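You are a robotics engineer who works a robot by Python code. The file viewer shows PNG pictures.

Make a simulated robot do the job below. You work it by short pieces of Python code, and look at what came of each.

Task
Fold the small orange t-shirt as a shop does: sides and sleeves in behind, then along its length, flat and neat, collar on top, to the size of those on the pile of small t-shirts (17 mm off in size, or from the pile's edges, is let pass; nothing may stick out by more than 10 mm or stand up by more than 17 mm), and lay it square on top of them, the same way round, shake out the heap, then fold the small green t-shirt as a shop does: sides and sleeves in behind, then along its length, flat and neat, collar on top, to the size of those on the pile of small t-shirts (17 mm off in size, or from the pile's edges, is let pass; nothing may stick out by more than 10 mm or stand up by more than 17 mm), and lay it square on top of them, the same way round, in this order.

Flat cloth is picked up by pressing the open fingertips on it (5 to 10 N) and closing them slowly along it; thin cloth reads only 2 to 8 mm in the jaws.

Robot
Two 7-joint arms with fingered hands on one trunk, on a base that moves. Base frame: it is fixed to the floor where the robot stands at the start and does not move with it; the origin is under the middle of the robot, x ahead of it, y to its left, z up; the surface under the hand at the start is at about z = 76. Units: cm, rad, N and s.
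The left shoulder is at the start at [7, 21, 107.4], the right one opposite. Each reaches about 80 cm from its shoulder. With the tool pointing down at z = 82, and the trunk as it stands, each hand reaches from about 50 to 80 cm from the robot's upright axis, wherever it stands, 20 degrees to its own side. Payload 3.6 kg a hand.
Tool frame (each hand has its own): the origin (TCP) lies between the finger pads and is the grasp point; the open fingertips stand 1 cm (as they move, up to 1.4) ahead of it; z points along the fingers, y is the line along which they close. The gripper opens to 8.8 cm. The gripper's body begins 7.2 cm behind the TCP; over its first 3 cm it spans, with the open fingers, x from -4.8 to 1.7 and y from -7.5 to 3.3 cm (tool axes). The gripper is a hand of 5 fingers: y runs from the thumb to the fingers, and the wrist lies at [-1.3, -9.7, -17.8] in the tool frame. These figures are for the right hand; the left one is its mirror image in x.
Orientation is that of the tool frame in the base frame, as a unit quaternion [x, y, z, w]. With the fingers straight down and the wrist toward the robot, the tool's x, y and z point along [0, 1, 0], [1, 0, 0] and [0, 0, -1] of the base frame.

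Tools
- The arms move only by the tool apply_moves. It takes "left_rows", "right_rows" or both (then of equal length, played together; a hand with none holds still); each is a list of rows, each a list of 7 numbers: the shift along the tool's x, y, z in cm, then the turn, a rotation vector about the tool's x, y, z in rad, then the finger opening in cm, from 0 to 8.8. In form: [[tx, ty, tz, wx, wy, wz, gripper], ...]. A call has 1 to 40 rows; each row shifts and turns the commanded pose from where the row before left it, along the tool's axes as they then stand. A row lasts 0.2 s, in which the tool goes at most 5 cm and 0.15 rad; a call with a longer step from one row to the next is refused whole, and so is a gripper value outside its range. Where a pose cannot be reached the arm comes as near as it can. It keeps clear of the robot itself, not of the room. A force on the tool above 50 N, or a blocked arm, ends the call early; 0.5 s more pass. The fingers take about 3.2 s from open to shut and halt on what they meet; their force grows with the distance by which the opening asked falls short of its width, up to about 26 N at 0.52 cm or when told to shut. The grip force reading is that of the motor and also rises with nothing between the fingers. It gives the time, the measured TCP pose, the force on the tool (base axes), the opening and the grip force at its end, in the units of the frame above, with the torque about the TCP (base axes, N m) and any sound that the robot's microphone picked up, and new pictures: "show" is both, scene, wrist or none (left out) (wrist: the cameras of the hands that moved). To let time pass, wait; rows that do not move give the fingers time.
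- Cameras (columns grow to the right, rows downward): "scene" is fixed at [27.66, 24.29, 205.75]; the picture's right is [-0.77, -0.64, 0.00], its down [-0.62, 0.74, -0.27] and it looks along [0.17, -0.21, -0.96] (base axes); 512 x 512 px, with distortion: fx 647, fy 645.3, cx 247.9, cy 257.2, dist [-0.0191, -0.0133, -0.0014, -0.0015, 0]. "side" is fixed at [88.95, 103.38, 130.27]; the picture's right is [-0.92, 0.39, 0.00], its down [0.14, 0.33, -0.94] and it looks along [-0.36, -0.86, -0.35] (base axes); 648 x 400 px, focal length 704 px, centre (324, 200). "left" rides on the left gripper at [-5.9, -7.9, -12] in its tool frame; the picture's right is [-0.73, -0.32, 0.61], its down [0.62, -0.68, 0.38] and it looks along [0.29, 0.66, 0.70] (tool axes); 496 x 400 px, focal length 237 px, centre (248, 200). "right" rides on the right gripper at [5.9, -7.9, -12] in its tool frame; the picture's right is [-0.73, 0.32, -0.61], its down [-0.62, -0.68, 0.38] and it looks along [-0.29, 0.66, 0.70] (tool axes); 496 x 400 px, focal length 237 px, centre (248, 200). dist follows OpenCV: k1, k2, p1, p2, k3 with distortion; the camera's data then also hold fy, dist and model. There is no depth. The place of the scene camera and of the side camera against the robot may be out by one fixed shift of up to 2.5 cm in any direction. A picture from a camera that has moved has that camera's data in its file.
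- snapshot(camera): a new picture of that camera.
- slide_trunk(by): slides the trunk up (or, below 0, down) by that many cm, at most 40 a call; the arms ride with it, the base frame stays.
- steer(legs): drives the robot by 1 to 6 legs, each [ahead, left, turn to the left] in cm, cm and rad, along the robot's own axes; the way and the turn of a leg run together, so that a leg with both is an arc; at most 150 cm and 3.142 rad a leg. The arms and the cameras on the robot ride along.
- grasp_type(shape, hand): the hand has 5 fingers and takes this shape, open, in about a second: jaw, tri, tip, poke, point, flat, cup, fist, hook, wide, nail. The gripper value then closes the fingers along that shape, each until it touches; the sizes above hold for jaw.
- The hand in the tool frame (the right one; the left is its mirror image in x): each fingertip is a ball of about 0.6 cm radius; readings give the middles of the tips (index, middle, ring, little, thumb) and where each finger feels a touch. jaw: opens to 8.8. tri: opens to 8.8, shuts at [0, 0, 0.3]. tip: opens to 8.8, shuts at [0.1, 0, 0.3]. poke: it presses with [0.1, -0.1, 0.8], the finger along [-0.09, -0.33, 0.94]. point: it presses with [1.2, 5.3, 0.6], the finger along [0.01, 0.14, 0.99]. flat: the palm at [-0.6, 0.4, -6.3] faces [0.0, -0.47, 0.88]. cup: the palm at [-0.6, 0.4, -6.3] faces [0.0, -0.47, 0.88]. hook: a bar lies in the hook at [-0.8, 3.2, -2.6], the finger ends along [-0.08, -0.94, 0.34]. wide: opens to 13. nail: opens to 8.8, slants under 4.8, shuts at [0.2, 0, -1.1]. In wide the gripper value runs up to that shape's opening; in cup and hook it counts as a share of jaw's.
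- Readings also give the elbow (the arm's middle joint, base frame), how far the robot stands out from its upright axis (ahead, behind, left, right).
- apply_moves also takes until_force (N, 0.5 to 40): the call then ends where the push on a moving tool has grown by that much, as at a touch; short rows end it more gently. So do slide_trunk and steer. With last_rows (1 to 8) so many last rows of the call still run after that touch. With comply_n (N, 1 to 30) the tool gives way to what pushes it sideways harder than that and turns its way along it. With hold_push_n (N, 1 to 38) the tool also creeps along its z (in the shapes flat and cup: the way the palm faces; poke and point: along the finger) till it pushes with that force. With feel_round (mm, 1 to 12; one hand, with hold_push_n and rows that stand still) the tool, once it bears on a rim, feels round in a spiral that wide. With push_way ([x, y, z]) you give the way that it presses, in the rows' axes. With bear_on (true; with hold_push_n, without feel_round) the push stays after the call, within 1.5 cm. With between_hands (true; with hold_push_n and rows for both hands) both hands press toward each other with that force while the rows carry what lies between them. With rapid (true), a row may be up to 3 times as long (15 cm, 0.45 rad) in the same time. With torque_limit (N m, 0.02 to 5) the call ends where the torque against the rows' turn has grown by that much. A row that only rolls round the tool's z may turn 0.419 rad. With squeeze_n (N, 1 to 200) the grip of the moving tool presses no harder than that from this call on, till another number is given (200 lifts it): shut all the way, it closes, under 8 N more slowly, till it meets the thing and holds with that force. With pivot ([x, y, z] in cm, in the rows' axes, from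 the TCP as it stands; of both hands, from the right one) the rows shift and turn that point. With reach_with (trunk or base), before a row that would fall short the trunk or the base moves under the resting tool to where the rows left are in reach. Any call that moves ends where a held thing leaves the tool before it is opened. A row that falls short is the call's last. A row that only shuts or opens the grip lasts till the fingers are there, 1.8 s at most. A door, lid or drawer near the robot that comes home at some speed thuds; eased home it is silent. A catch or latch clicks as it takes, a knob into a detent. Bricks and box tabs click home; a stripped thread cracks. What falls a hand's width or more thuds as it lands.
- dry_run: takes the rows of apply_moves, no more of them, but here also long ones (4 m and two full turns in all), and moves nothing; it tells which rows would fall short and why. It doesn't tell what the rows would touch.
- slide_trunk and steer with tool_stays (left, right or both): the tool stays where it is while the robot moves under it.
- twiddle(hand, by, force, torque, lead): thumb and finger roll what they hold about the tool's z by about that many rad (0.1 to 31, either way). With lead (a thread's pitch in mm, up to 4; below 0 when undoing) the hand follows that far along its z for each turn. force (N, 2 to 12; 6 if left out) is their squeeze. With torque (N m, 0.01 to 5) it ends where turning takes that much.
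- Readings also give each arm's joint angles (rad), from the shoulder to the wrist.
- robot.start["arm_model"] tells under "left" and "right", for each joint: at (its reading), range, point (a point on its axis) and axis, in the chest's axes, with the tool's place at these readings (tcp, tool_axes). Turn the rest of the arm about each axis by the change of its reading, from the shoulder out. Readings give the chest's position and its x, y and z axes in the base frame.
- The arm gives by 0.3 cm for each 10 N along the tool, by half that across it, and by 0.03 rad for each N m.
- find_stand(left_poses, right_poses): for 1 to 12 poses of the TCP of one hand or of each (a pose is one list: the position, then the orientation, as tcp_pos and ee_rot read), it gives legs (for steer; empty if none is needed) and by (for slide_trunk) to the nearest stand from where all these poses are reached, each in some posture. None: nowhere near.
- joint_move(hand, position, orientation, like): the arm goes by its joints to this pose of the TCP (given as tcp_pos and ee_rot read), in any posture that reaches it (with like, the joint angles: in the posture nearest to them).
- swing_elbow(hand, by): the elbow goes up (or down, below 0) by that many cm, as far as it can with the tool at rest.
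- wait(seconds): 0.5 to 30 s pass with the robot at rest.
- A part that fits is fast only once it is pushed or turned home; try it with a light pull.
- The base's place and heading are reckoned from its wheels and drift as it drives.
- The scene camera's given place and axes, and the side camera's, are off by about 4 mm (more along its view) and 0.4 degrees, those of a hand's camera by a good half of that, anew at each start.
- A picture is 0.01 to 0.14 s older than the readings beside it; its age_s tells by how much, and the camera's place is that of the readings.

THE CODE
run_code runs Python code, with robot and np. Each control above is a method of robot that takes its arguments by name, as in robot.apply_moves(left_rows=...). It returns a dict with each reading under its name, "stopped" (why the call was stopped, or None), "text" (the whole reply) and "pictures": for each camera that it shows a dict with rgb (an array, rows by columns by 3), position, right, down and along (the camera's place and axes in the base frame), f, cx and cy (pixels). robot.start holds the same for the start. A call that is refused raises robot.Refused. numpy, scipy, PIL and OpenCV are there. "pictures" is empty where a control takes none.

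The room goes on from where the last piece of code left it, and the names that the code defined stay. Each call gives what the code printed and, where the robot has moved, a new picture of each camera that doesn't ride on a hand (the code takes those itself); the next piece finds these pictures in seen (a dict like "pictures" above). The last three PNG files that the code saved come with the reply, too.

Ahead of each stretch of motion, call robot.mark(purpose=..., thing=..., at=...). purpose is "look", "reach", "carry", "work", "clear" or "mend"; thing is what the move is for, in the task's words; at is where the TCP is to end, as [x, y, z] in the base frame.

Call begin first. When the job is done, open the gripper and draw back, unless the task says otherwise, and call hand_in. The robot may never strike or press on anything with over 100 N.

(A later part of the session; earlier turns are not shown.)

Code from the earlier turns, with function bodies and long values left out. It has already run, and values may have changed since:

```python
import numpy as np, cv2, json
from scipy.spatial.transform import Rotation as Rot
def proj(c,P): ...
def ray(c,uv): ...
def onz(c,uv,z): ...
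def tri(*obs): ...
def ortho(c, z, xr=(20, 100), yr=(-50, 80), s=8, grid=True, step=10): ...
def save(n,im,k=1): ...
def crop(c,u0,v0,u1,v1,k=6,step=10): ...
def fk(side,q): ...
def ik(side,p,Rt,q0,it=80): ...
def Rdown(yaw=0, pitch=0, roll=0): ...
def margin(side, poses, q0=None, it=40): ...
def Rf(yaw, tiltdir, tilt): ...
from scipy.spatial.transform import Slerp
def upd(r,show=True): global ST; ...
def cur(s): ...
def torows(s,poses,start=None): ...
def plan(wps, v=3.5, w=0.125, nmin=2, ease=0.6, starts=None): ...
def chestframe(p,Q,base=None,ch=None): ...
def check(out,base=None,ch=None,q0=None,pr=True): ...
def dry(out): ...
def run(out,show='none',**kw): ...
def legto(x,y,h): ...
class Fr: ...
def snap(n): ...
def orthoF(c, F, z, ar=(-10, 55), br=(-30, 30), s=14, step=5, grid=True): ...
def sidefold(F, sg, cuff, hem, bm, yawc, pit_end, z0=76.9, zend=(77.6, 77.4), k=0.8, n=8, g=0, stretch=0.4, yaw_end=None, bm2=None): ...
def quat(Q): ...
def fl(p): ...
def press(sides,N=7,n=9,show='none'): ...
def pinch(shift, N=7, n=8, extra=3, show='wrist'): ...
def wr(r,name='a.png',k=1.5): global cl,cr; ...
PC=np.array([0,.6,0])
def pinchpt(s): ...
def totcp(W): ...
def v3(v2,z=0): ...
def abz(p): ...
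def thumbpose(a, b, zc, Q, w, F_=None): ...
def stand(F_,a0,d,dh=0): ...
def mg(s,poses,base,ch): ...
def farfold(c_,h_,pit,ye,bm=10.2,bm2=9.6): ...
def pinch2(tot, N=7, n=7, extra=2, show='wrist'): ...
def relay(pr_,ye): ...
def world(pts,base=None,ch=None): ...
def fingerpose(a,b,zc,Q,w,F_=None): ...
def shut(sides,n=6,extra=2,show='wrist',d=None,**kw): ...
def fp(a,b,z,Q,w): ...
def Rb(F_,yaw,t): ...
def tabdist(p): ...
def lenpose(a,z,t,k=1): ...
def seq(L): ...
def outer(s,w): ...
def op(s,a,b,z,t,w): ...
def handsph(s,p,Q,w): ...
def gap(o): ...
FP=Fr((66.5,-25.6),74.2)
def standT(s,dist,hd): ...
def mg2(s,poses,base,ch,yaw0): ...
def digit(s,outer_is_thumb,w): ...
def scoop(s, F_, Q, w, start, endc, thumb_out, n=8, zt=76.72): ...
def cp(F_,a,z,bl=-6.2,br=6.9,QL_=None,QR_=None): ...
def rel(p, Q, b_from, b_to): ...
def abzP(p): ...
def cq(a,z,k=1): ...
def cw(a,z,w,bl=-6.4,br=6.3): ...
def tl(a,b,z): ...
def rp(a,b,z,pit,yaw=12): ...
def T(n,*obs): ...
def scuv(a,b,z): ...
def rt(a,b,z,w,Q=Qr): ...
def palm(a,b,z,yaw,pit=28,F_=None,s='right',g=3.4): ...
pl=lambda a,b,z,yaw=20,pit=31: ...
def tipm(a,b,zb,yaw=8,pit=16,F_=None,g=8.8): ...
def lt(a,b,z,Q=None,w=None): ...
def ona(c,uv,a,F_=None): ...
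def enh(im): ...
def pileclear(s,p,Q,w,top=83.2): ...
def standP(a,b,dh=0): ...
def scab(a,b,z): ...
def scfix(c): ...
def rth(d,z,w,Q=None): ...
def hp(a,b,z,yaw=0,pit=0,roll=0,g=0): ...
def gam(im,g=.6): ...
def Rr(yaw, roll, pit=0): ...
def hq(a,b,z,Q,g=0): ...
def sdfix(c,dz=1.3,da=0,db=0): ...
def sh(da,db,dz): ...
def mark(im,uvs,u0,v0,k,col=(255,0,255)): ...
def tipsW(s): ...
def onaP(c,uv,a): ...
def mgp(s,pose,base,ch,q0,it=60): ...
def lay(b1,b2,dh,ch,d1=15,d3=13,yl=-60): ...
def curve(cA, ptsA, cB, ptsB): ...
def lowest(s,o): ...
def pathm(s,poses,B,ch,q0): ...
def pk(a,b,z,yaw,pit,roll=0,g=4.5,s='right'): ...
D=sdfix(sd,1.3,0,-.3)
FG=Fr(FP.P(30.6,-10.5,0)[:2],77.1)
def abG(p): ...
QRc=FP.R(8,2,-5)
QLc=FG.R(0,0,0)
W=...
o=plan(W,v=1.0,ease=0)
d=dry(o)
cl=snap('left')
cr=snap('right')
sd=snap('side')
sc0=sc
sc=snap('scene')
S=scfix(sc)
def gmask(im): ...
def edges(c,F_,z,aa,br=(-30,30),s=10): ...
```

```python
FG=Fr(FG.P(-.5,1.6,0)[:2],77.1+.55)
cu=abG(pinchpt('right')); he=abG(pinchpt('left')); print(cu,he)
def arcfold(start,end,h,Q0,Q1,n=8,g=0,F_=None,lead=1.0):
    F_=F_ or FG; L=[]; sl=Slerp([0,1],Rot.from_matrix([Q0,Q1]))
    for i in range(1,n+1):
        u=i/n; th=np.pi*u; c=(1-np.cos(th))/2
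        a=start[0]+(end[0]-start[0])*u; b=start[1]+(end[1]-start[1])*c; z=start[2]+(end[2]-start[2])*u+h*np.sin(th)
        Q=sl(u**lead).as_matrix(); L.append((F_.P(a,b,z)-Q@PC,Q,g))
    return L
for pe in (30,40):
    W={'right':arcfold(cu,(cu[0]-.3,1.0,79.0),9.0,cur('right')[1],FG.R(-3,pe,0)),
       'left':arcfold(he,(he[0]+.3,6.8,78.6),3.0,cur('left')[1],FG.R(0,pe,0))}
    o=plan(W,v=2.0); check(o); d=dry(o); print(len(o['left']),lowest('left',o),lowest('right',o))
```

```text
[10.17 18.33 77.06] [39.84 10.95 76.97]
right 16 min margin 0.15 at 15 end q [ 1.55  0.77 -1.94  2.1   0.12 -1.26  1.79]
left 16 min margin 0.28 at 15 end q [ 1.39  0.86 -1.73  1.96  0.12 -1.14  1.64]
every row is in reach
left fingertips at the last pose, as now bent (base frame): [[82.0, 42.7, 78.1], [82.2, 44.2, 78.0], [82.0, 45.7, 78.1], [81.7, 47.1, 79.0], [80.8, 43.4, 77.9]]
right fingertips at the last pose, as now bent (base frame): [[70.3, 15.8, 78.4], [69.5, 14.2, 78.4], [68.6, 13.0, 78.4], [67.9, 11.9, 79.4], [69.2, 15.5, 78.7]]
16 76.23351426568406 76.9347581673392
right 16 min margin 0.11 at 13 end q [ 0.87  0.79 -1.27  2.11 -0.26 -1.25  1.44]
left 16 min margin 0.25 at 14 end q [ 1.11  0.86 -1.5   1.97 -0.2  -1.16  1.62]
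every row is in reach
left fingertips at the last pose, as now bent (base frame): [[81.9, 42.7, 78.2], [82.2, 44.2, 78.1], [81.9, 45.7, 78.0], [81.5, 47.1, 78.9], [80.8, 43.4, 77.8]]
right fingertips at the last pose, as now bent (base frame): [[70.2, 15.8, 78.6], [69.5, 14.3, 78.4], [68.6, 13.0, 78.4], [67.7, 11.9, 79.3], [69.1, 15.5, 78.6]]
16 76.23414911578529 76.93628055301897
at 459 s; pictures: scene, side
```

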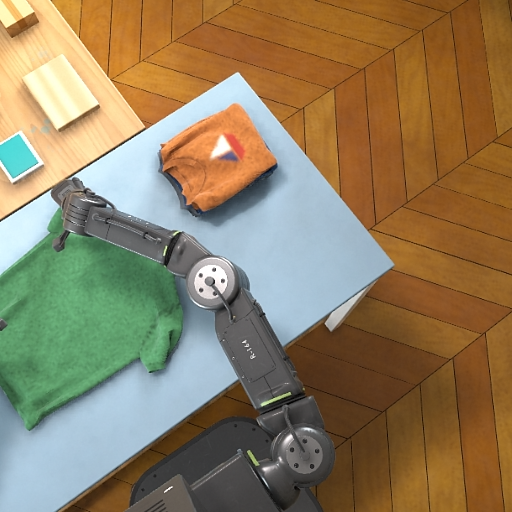

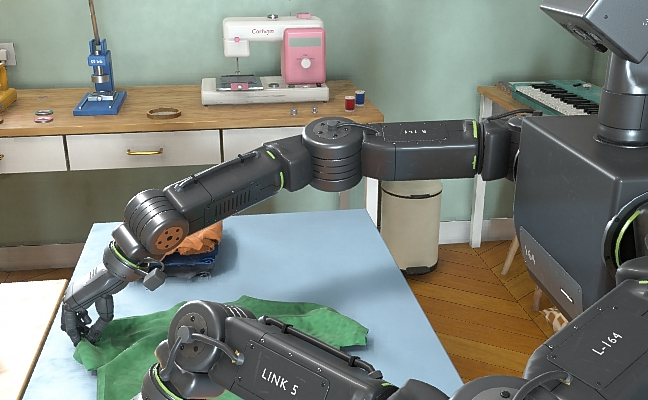

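```python
pe=35
W={'right':arcfold(cu,(cu[0]-.3,1.0,79.2),9.0,cur('right')[1],FG.R(-2,pe,0)),
   'left':arcfold(he,(he[0]+.3,6.8,78.7),3.0,cur('left')[1],FG.R(0,pe,0))}
o=plan(W,v=1.8); d=dry(o)
robot.mark(purpose='work',thing='small green t-shirt',at=fl(W['right'][-1][0]))
r=run(o)
def look():
    global sc,sd,cl,cr,S,D
    sc=snap('scene'); sd=snap('side'); cl=snap('left'); cr=snap('right'); S=scfix(sc); D=sdfix(sd,1.3,0,-.3)
look()
save('a1.png',orthoF(S,FG,77,(-5,47),(-23,23),s=18)); save('a3.png',np.hstack([gam(cr['rgb'],.8),gam(cl['rgb'],.8)]),2)
print(edges(S,FG,77,(4,8,12,16,20,24,28,32)))
```

```text
every row is in reach
left fingertips at the last pose, as now bent (base frame): [[82.0, 42.8, 78.2], [82.2, 44.2, 78.2], [82.0, 45.7, 78.1], [81.6, 47.1, 79.0], [80.8, 43.4, 77.9]]
right fingertips at the last pose, as now bent (base frame): [[70.2, 15.8, 78.7], [69.5, 14.3, 78.6], [68.7, 13.0, 78.6], [67.9, 11.9, 79.5], [69.1, 15.5, 78.9]]
t=464.4 stopped=None base=[17.52, 42.93, -0.271] chest=[17.99, 43.18, 100.31]
  left [80.98, 43.55, 77.94] F [-0.3, 1.3, 0.8] w 0.31 gf 26.2 q [ 1.09  0.86 -1.42  1.97 -0.04 -1.16  1.5 ]
  right [68.97, 15.31, 78.43] F [-0.1, 0.5, -0.5] w 0.1 gf 27.0 q [ 1.54  0.77 -1.98  2.1  -0.01 -1.26  1.85]
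[(4, np.float64(-11.6), np.float64(7.2)), (8, np.float64(4.0), np.float64(7.7)), (12, np.float64(-19.5), np.float64(8.0)), (16, np.float64(-21.0), np.float64(8.2)), (20, np.float64(-16.5), np.float64(8.6)), (24, np.float64(-16.3), np.float64(8.7)), (28, np.float64(-16.0), np.float64(8.7)), (32, np.float64(-15.6), np.float64(8.7))]
at 464 s; pictures: scene, side, a1.png, a3.png
```

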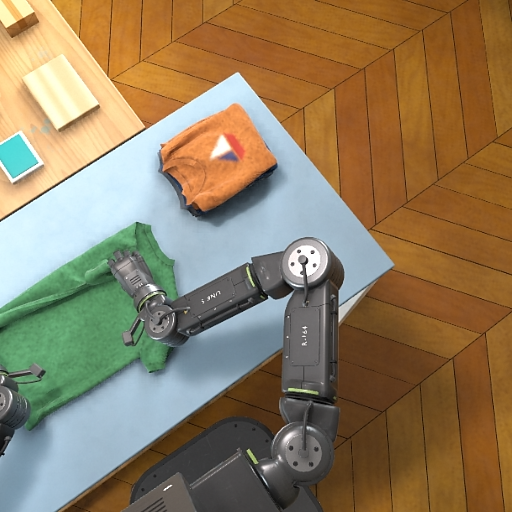

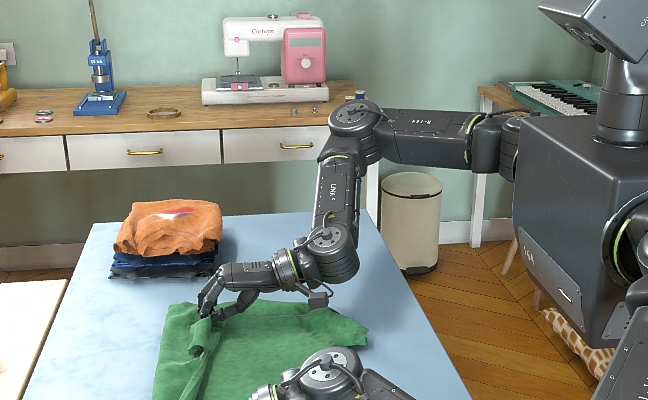

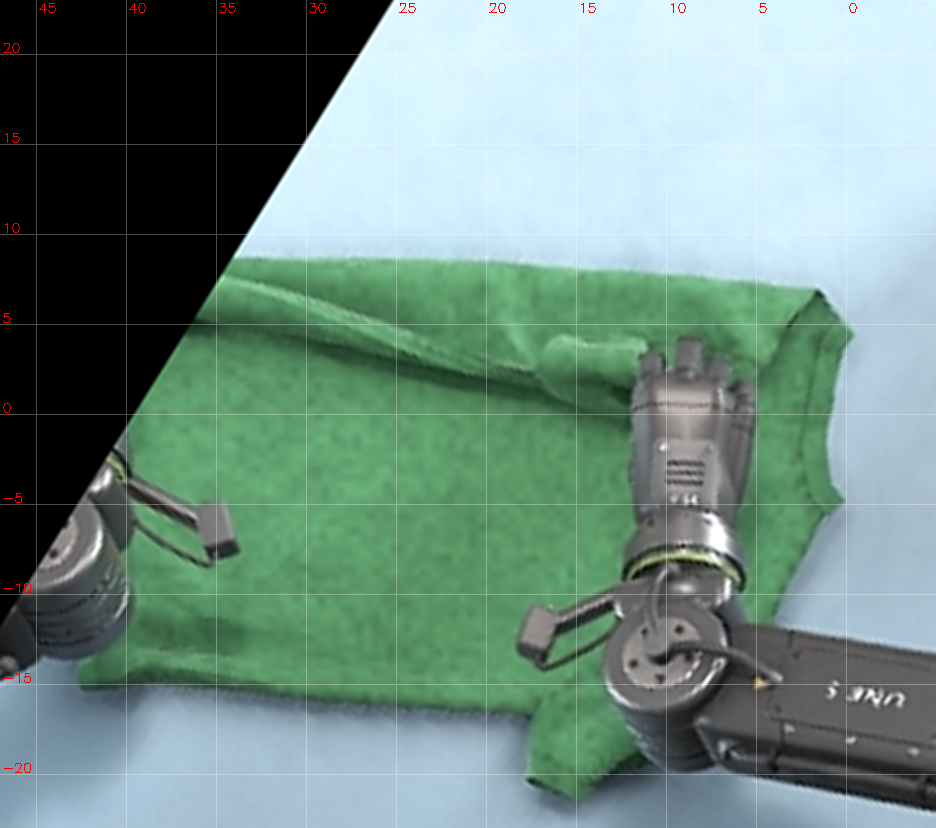

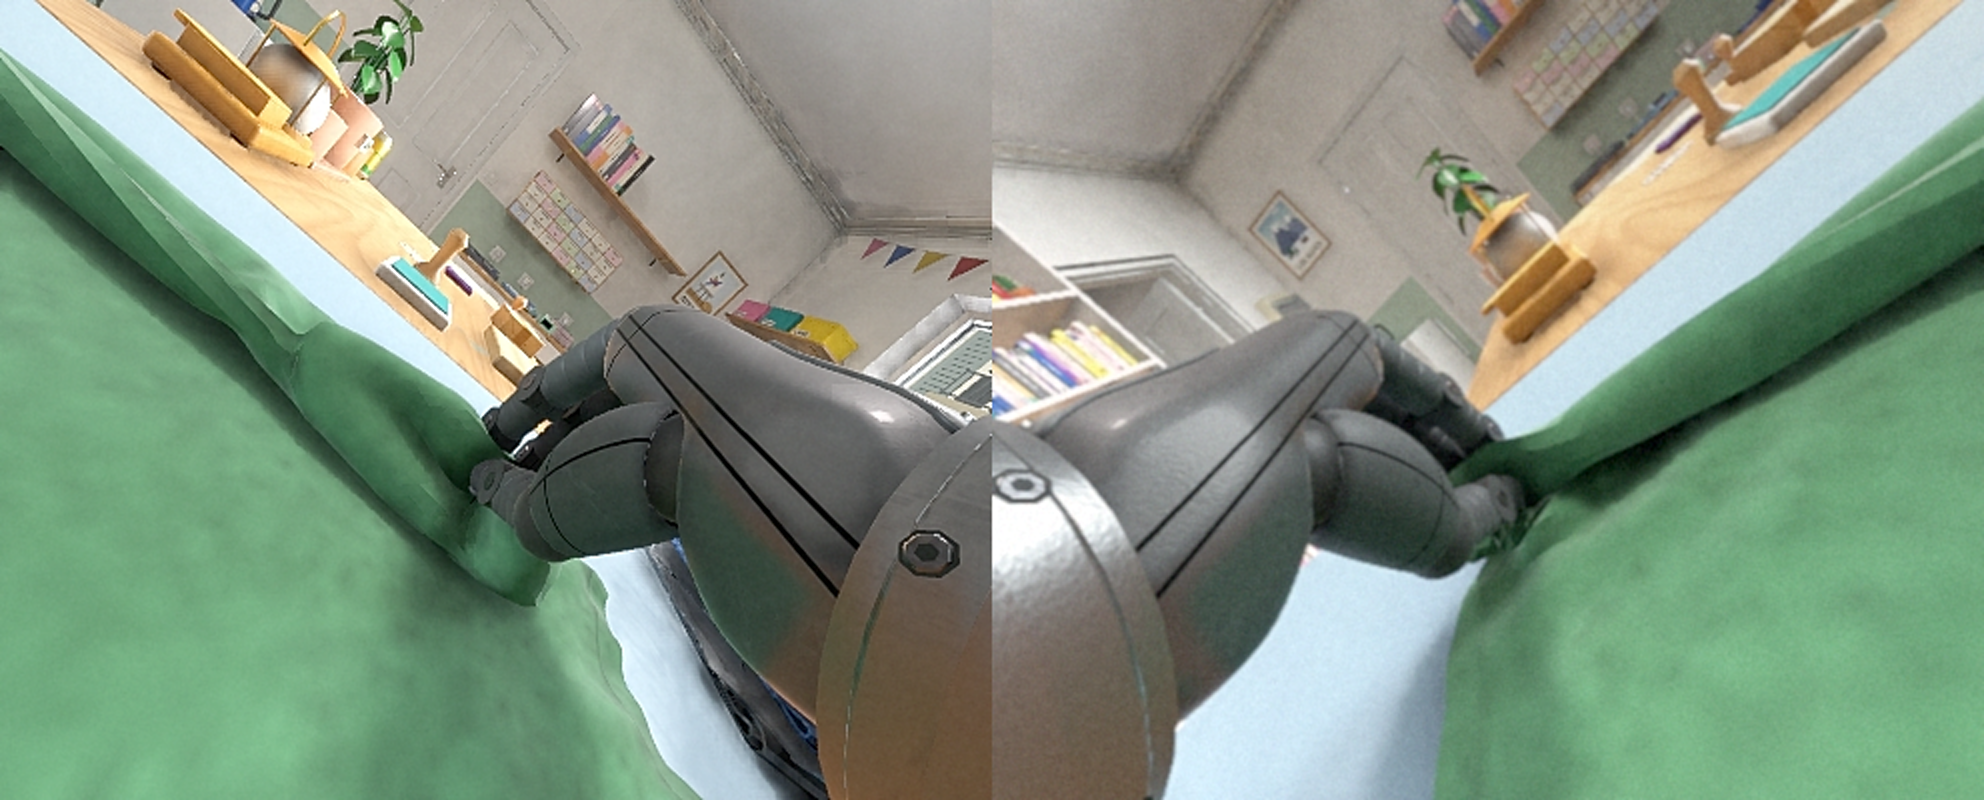

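```python
pL,QL=cur('left'); pR,QR=cur('right')
gb=np.r_[FG.b[:2],0]; ga=np.r_[FG.a[:2],0]
pL2=pL-gb*1.2; pR2=pR.copy()
def openstay(p,Q,w,thumb=False,lift=0):
    # TCP after opening to w with the fingers (or the thumb) staying where they are
    return p+Q@np.array([0,(w/2+.9) if thumb else -(w/2-.3),0])+[0,0,lift]
# with the hands pitched the thumb opens downward, so the hand levels out as it opens
QL2=FG.R(0,12,0); QR2=FG.R(-2,12,0)
def fingerat(pt,Q,w): return pt-Q@np.array([0,w/2+.6,.3])
fL=pL2+QL@np.array([0,1.0,.3]); fR=pR2+QR@np.array([0,.9,.3]); print(abG(fL),abG(fR))
W={'left':[(pL2,QL,0),(fingerat(fL+[0,0,.4],FG.R(0,24,0),1.8),FG.R(0,24,0),1.8),(fingerat(fL+[0,0,.6],QL2,4.0),QL2,4.0)],
   'right':[(pR2,QR,0),(fingerat(fR+[0,0,.3],FG.R(-2,24,0),1.8),FG.R(-2,24,0),1.8),(fingerat(fR+[0,0,.4],QR2,4.0),QR2,4.0)]}
o=plan(W,v=1.2); check(o); d=dry(o); print(len(o['left']),lowest('left',o),lowest('right',o))
```

```text
[39.98  6.19 78.26] [ 9.8   1.62 78.69]
left 11 min margin 0.22 at 3 end q [ 1.62  0.84 -1.85  1.95  0.64 -1.12  1.49]
right 11 min margin 0.14 at 0 end q [ 1.7   0.77 -1.94  2.05  0.63 -1.15  1.59]
every row is in reach
left fingertips at the last pose, as now bent (base frame): [[79.3, 43.5, 78.4], [79.4, 44.9, 78.4], [79.1, 46.5, 78.6], [79.1, 47.6, 79.6], [78.1, 44.1, 78.6]]
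right fingertips at the last pose, as now bent (base frame): [[68.7, 16.1, 78.6], [67.8, 14.6, 78.7], [66.8, 13.5, 78.8], [66.5, 12.3, 79.9], [67.7, 15.7, 79.1]]
11 76.68119620736003 77.13343333154363
at 464 s; pictures: scene, side
```

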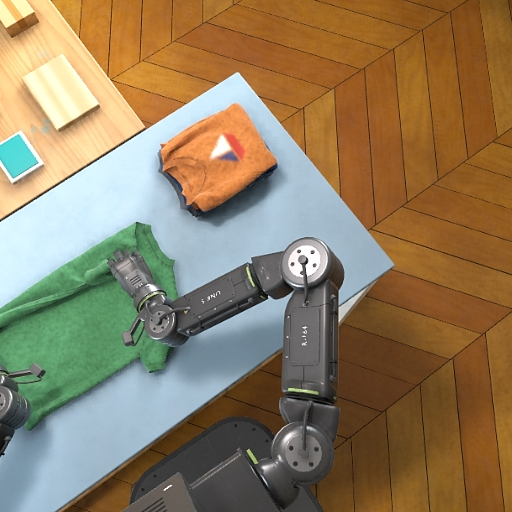

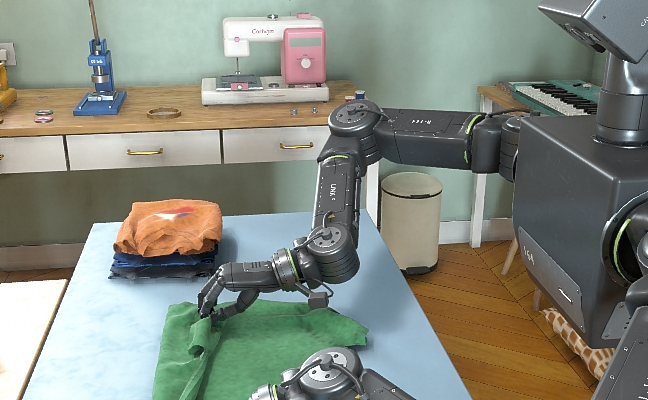

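```python
QL2=FG.R(0,7,0); QR2=FG.R(-2,7,0)
W={'left':[(pL2,QL,0),(fingerat(fL+[0,0,.5],FG.R(0,20,0),1.8),FG.R(0,20,0),1.8),(fingerat(fL+[0,0,.6],QL2,4.0),QL2,4.0)],
   'right':[(pR2,QR,0),(fingerat(fR+[0,0,.3],FG.R(-2,20,0),1.8),FG.R(-2,20,0),1.8),(fingerat(fR+[0,0,.4],QR2,4.0),QR2,4.0)]}
o=plan(W,v=1.2)
for s in o:  # the fingers lead the arm by one row
    g=[x[2] for x in o[s]]; g=g[1:]+g[-1:]; o[s]=[(x[0],x[1],k) for x,k in zip(o[s],g)]
d=dry(o); print(lowest('left',o),lowest('right',o),[round(x[2],1) for x in o['left']])
robot.mark(purpose='work',thing='small green t-shirt',at=fl(W['right'][-1][0]))
r=run(o); look()
save('a1.png',orthoF(S,FG,77,(-5,47),(-23,23),s=18)); save('a3.png',np.hstack([gam(cr['rgb'],.8),gam(cl['rgb'],.8)]),2); save('a2.png',crop(sd,140,260,300,400,k=6))
print(edges(S,FG,77,(4,8,12,16,20,24,28,32)))
```

```text
every row is in reach
left fingertips at the last pose, as now bent (base frame): [[79.2, 43.5, 78.6], [79.3, 44.9, 78.5], [79.0, 46.5, 78.9], [79.1, 47.6, 79.8], [78.1, 44.1, 78.9]]
right fingertips at the last pose, as now bent (base frame): [[68.7, 16.1, 78.7], [67.7, 14.6, 78.8], [66.8, 13.5, 79.1], [66.5, 12.2, 80.1], [67.8, 15.7, 79.3]]
76.6012616761413 77.04620342483328 [np.float64(0.0), np.float64(0.5), np.float64(1.0), np.float64(1.5), np.float64(2.0), np.float64(2.5), np.float64(3.0), np.float64(3.4), np.float64(3.8), np.float64(4.0), np.float64(4.0)]
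t=467.1 stopped=None base=[17.52, 42.93, -0.271] chest=[18.01, 43.18, 100.63]
  left [78.26, 44.23, 78.77] F [1.1, 0.4, -0.2] w 3.9 gf 0.1 q [ 1.25  0.83 -1.33  1.91  0.66 -1.31  1.19]
  right [67.31, 15.75, 79.0] F [0.5, 0.4, -0.1] w 3.87 gf 0.1 q [ 1.71  0.75 -1.91  2.01  0.75 -1.14  1.51]
[(4, np.float64(-5.3), np.float64(7.1)), (8, np.float64(-17.8), np.float64(7.5)), (12, np.float64(-19.5), np.float64(7.8)), (16, np.float64(-21.1), np.float64(7.9)), (20, np.float64(-16.6), np.float64(7.9)), (24, np.float64(-16.4), np.float64(8.0)), (28, np.float64(-16.1), np.float64(7.9)), (32, np.float64(-15.6), np.float64(7.6))]
at 467 s; pictures: scene, side, a1.png, a3.png, a2.png
```

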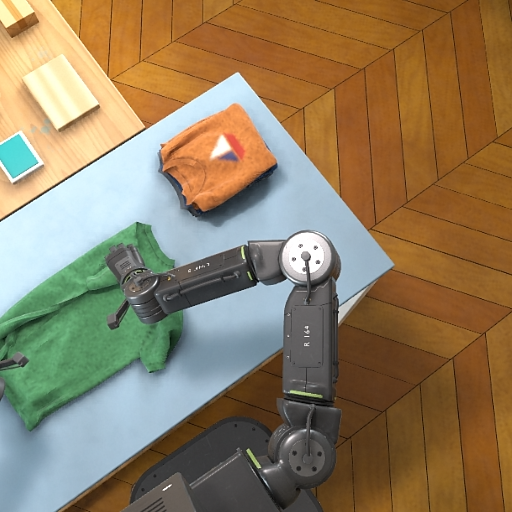

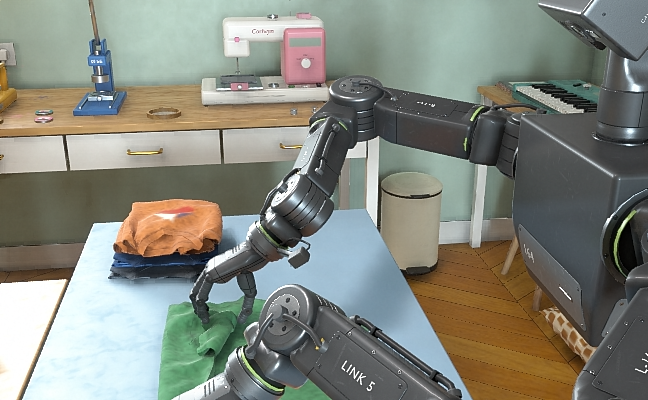

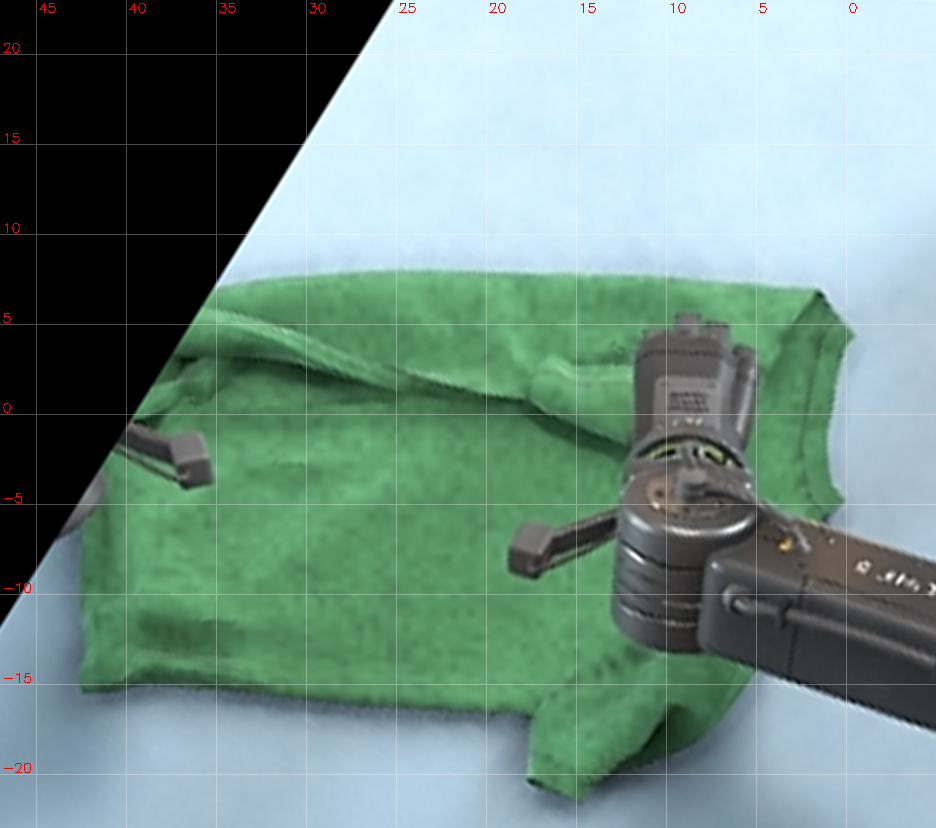

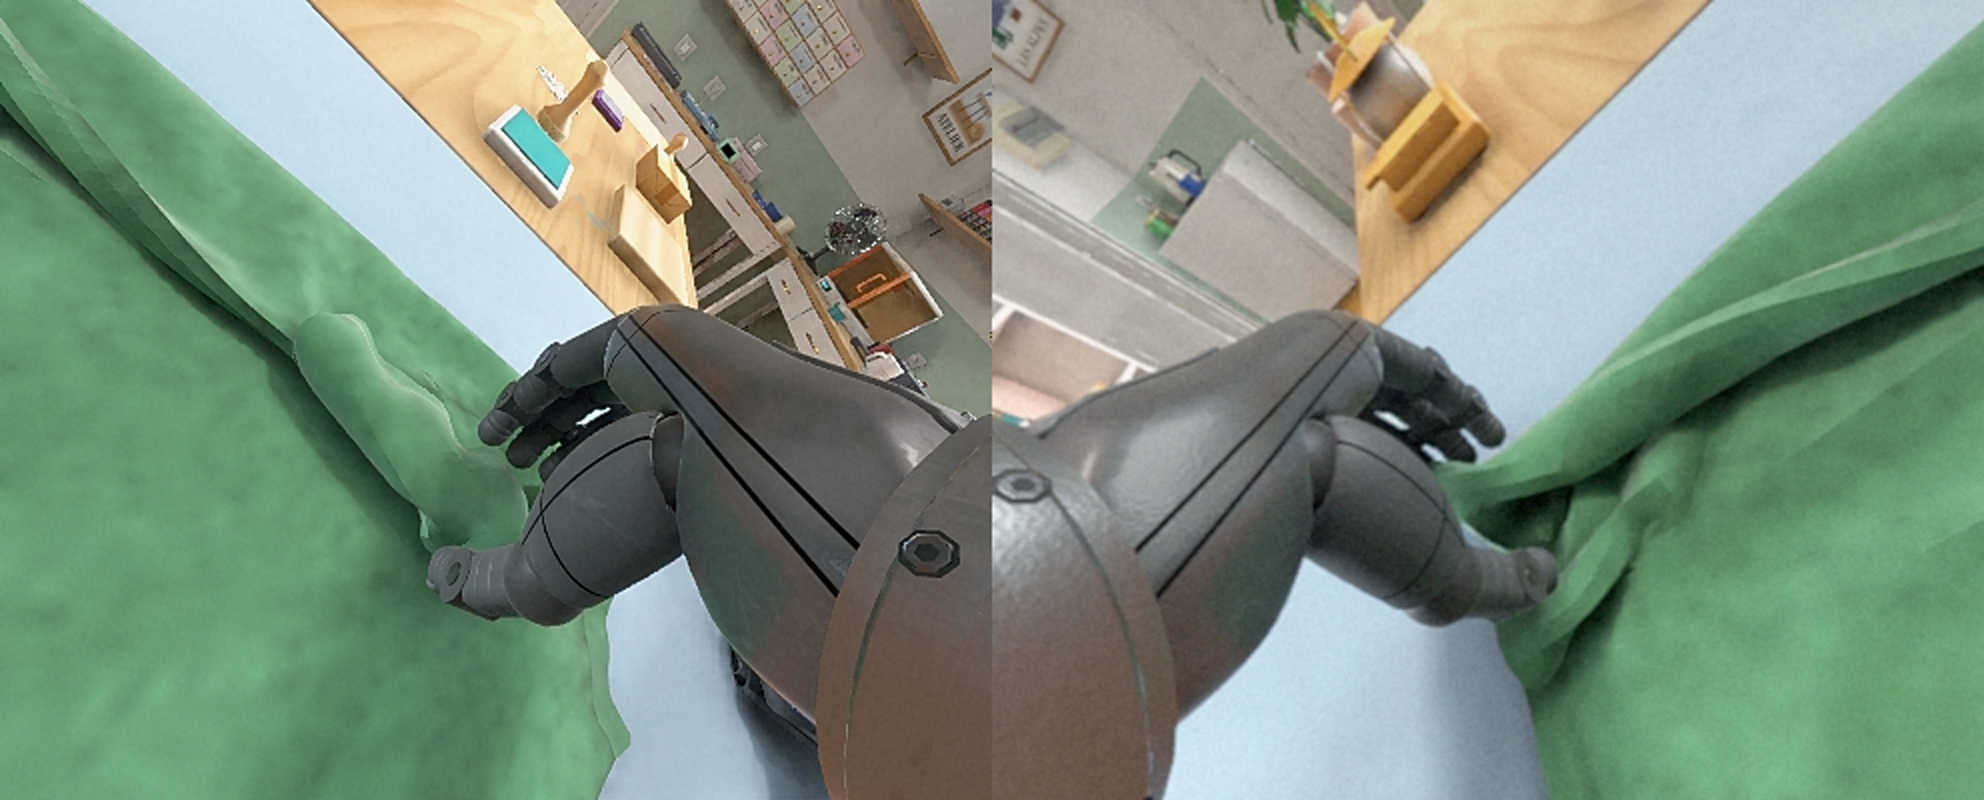

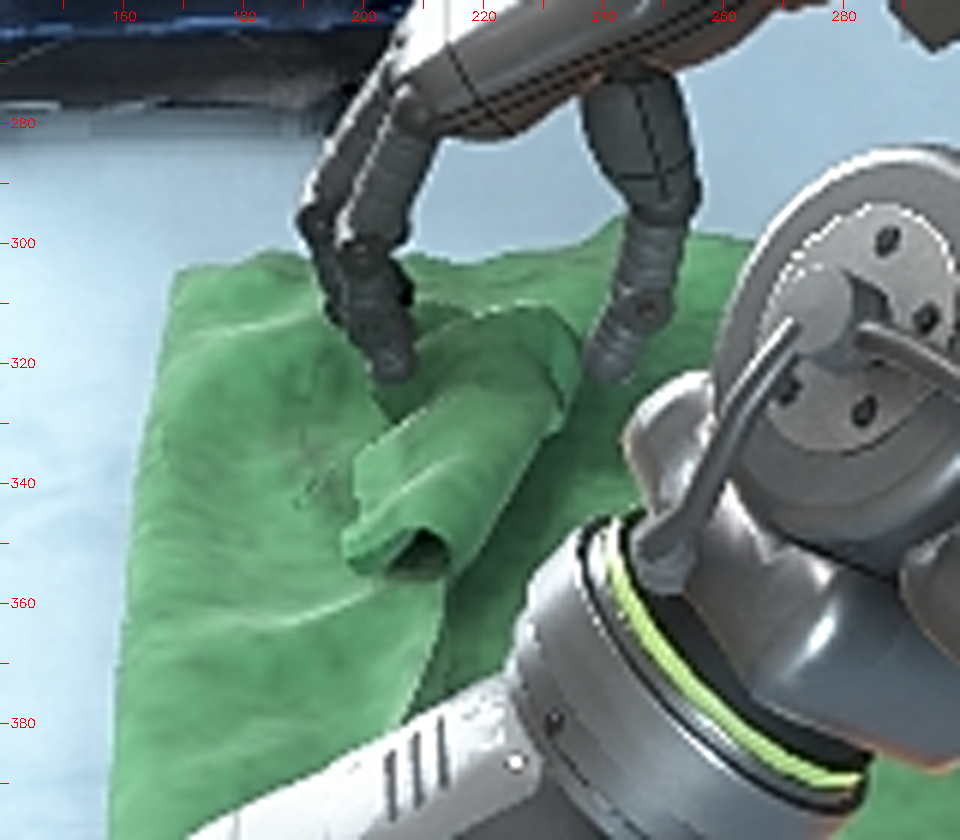

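```python
def TG(n,*obs):
    p,e=tri(*obs); print(n,abG(p).round(2),np.round(e,2)); return p
save('a1.png',crop(gam(cr['rgb'],.8),130,140,290,300,k=6))
save('a2.png',crop(gam(sc['rgb'],.8),70,215,170,310,k=9))
save('a3.png',crop(gam(cl['rgb'],.8),200,150,420,370,k=4,step=20))
print(proj(D,tipsW('right')).round(1),proj(S,tipsW('right')).round(1))
print([abG(t).round(1).tolist() for t in tipsW('left')])
```

```text
[[206.  324.5]
 [206.4 319.4]
 [206.7 312.4]
 [205.4 302.2]
 [242.5 323.6]] [[114.  262.5]
 [119.7 258.9]
 [125.4 254.8]
 [129.6 249.2]
 [130.3 282.1]]
[[39.6, 6.3, 78.8], [41.0, 6.2, 78.8], [42.4, 6.2, 79.1], [43.7, 6.2, 80.1], [40.1, 1.0, 78.2]]
at 467 s; pictures: a1.png, a2.png, a3.png
```

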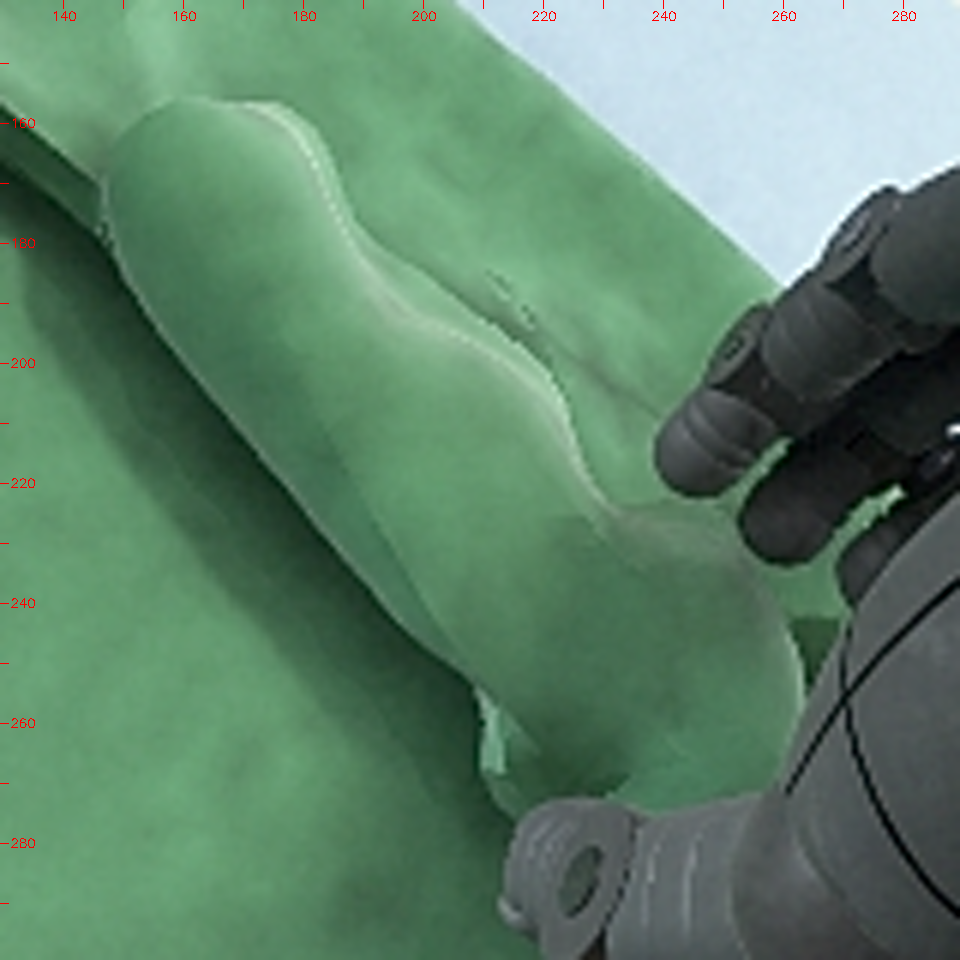

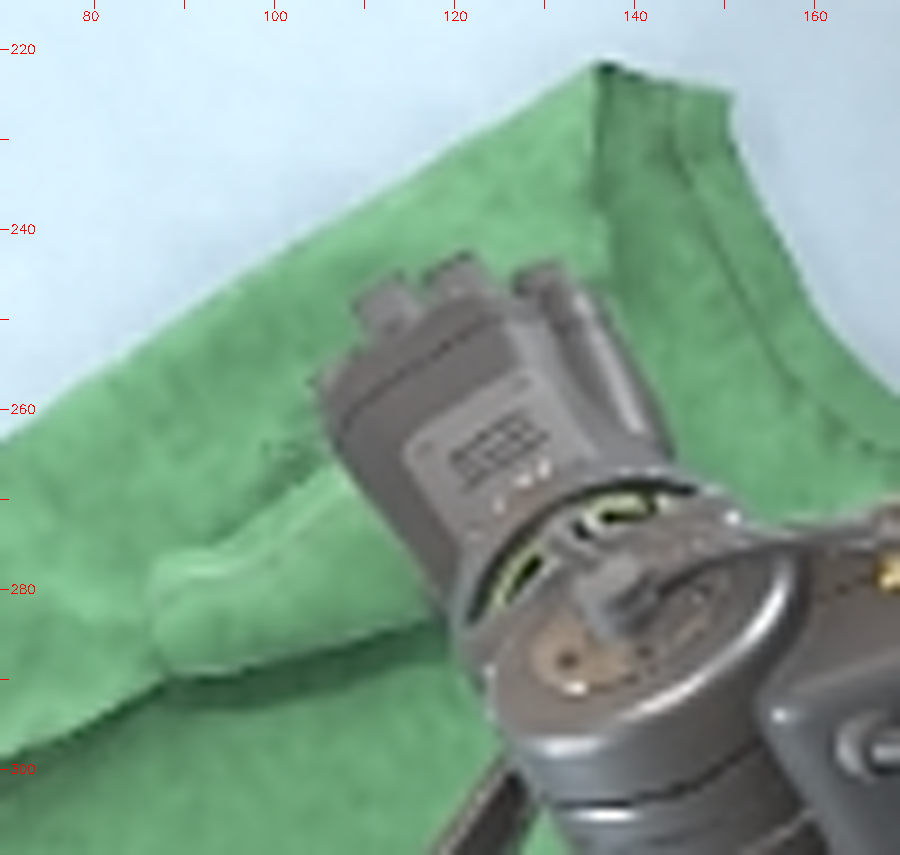

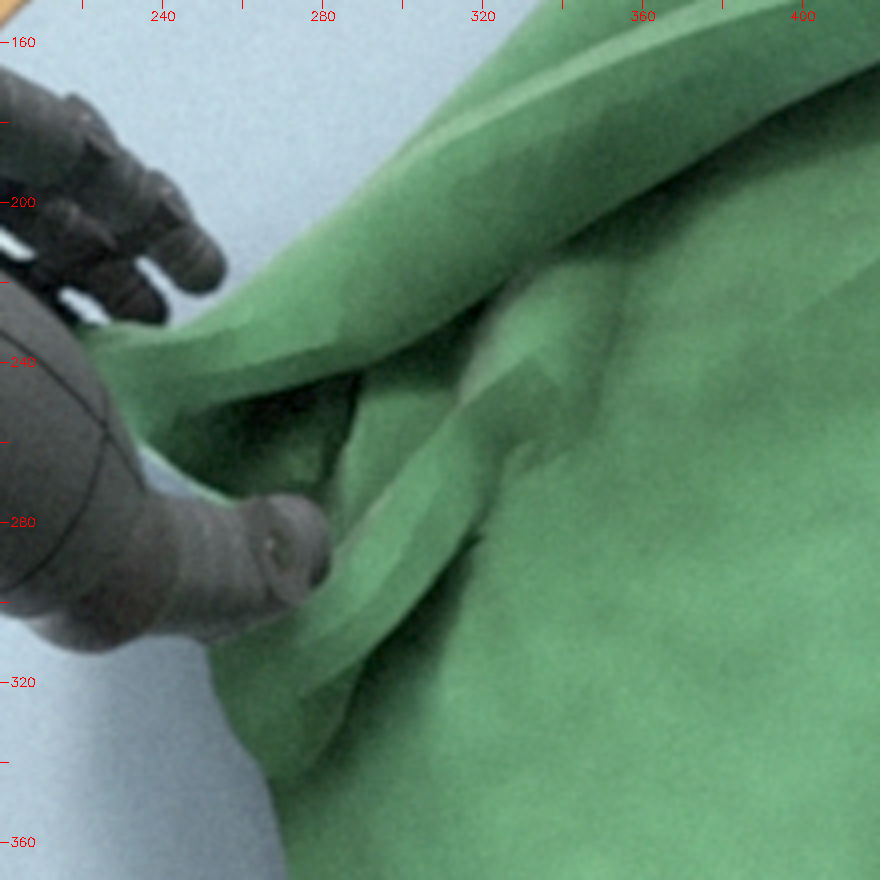

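```python
for n,uv,zs in (('hem edge a',(235,260),(76.2,)),('hem edge b',(260,278),(76.2,)),('hem edge c',(252,312),(76.5,77.5)),('hem edge d',(267,345),(76.3,)),('pleat top1',(290,300),(77.3,78)),('pleat top2',(325,240),(77,77.7)),('pleat foot',(300,310),(76.4,)),('flap low edge',(290,240),(77,78)),('flap corner',(222,232),(77.5,78.5)),('flap top',(290,200),(78,79)),('inside',(285,265),(76.4,))):
    print(n,[abG(onz(cl,uv,z)).round(1).tolist() for z in zs])
TG('cuff low',(D,(197,349)),(S,(90,276)))
TG('cuff low',(D,(197,349)),(cr,(172,157)))
TG('roll top',(D,(199,336)),(cr,(220,201)))
TG('pit',(D,(213,358)),(cr,(147,175)),(S,(88,289)))
TG('seam roll',(D,(232,329)),(cr,(212,265)))
TG('roll end',(D,(226,311)),(cr,(262,255)))
```

```text
hem edge a [[43.7, 5.8, 76.2]]
hem edge b [[41.9, 3.1, 76.2]]
hem edge c [[43.1, 1.1, 76.5], [42.5, 0.6, 77.5]]
hem edge d [[42.8, -1.0, 76.3]]
pleat top1 [[39.9, 0.1, 77.3], [39.5, -0.2, 78.0]]
pleat top2 [[36.4, 2.1, 77.0], [36.3, 1.7, 77.7]]
pleat foot [[39.9, -0.3, 76.4]]
flap low edge [[38.4, 3.6, 77.0], [38.0, 2.9, 78.0]]
flap corner [[43.4, 8.1, 77.5], [42.6, 6.9, 78.5]]
flap top [[36.8, 5.6, 78.0], [36.5, 4.6, 79.0]]
inside [[39.7, 2.7, 76.4]]
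cuff low [15.7   2.79 78.38] [0.27 0.27]
cuff low [16.44  2.73 78.54] [0.47 0.47]
roll top [11.88  2.56 77.92] [0.27 0.27]
pit [17.3   0.76 77.6 ] [0.3  0.36 0.33]
seam roll [10.54 -2.23 77.76] [0.31 0.31]
roll end [ 8.72 -1.37 79.97] [0.05 0.05]
at 467 s; pictures: none, as the robot has not moved
```

```python
QLt=FG.R(0,18,0)
W={'left':[(thumbpose(40.6,1.5,78.3,QLt,5.5,FG),QLt,5.5),(thumbpose(40.8,1.7,76.85,QLt,5.5,FG),QLt,5.5)]}
QRs=FG.R(0,-14,0)
W['right']=[(fingerpose(12.5,3.6,79.8,FG.R(0,-5,0),5.5,FG),FG.R(0,-5,0),5.5),(fingerpose(13.8,4.1,78.3,QRs,6,FG),QRs,6)]
o=plan(W,v=1.5); check(o); dry(o)
robot.mark(purpose='mend',thing='small green t-shirt',at=fl(W['left'][-1][0]))
r=run(o)
W={'left':[(thumbpose(40.9,2.4,76.68,QLt,5.5,FG),QLt,5.5),(thumbpose(41,3.2,76.68,QLt,5.5,FG),QLt,5.5),(thumbpose(41.1,3.9,76.68,QLt,5.5,FG),QLt,5.5),(thumbpose(41.2,4.3,76.68,QLt,5.5,FG),QLt,5.5)],
   'right':[(fingerpose(14,1.5,79.0,QRs,6,FG),QRs,6),(fingerpose(14.3,-1.5,79.2,QRs,6,FG),QRs,6),(fingerpose(14.6,-4.5,78.7,QRs,6,FG),QRs,6),(fingerpose(14.8,-6.5,78.7,QRs,6,FG),QRs,6)]}
o=plan(W,v=1.1); check(o); dry(o)
r=run(o); look()
save('a1.png',orthoF(S,FG,77,(-5,47),(-23,23),s=18)); save('a3.png',np.hstack([gam(cr['rgb'],.8),gam(cl['rgb'],.8)]),2); save('a2.png',crop(sd,140,260,300,400,k=6))
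print(edges(S,FG,77,(4,8,12,16,20,24,28,32)))
```

```text
left 6 min margin 0.25 at 0 end q [ 1.53  0.86 -1.8   1.95  0.45 -1.1   1.53]
right 6 min margin 0.29 at 0 end q [ 1.8   0.5  -1.94  1.61  1.4  -1.11  1.12]
every row is in reach
left fingertips at the last pose, as now bent (base frame): [[82.0, 43.6, 78.7], [82.3, 45.0, 78.7], [82.5, 46.4, 79.0], [82.7, 47.7, 80.0], [77.2, 45.2, 77.2]]
right fingertips at the last pose, as now bent (base frame): [[72.3, 19.2, 78.6], [72.0, 17.8, 78.6], [71.7, 16.4, 78.9], [71.9, 15.1, 79.8], [67.2, 19.8, 79.9]]
t=469.1 stopped=None base=[17.52, 42.93, -0.271] chest=[18.01, 43.2, 100.23]
  left [79.63, 44.65, 78.21] F [0.1, 0.6, 0.9] w 5.38 gf 0.1 q [ 1.2   0.88 -1.38  1.97  0.4  -1.21  1.3 ]
  right [69.81, 19.22, 79.52] F [0.5, 0.1, 0.2] w 5.9 gf 0.1 q [ 1.76  0.52 -1.86  1.61  1.36 -1.16  1.1 ]
left 12 min margin 0.25 at 0 end q [ 1.47  0.84 -1.72  1.84  0.48 -1.06  1.44]
right 12 min margin 0.27 at 11 end q [ 1.95  0.61 -2.04  2.07  1.32 -1.14  1.47]
every row is in reach
left fingertips at the last pose, as now bent (base frame): [[85.2, 43.4, 78.6], [85.6, 44.8, 78.7], [85.8, 46.1, 79.0], [85.8, 47.4, 79.9], [79.1, 45.2, 76.7]]
right fingertips at the last pose, as now bent (base frame): [[63.0, 22.2, 78.7], [62.7, 20.8, 78.7], [62.5, 19.4, 79.0], [62.6, 18.1, 80.0], [56.1, 23.2, 80.6]]
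t=471.9 stopped=None base=[17.52, 42.93, -0.271] chest=[17.89, 43.19, 100.28]
  left [82.1, 44.49, 78.15] F [-1.4, -0.5, 6.5] w 5.51 gf 0.0 q [ 1.21  0.84 -1.37  1.86  0.44 -1.15  1.25]
  right [59.58, 22.34, 79.94] F [0.7, 0.2, -0.1] w 5.9 gf 0.1 q [ 1.88  0.64 -1.94  2.07  1.28 -1.21  1.44]
[(4, np.float64(-8.0), np.float64(7.1)), (8, np.float64(-17.8), np.float64(7.5)), (12, np.float64(-19.6), np.float64(7.8)), (16, np.float64(-21.0), np.float64(7.9)), (20, np.float64(-16.6), np.float64(8.0)), (24, np.float64(-16.3), np.float64(8.2)), (28, np.float64(-16.0), np.float64(8.3)), (32, np.float64(-15.6), np.float64(8.5))]
at 472 s; pictures: scene, side, a1.png, a3.png, a2.png
```

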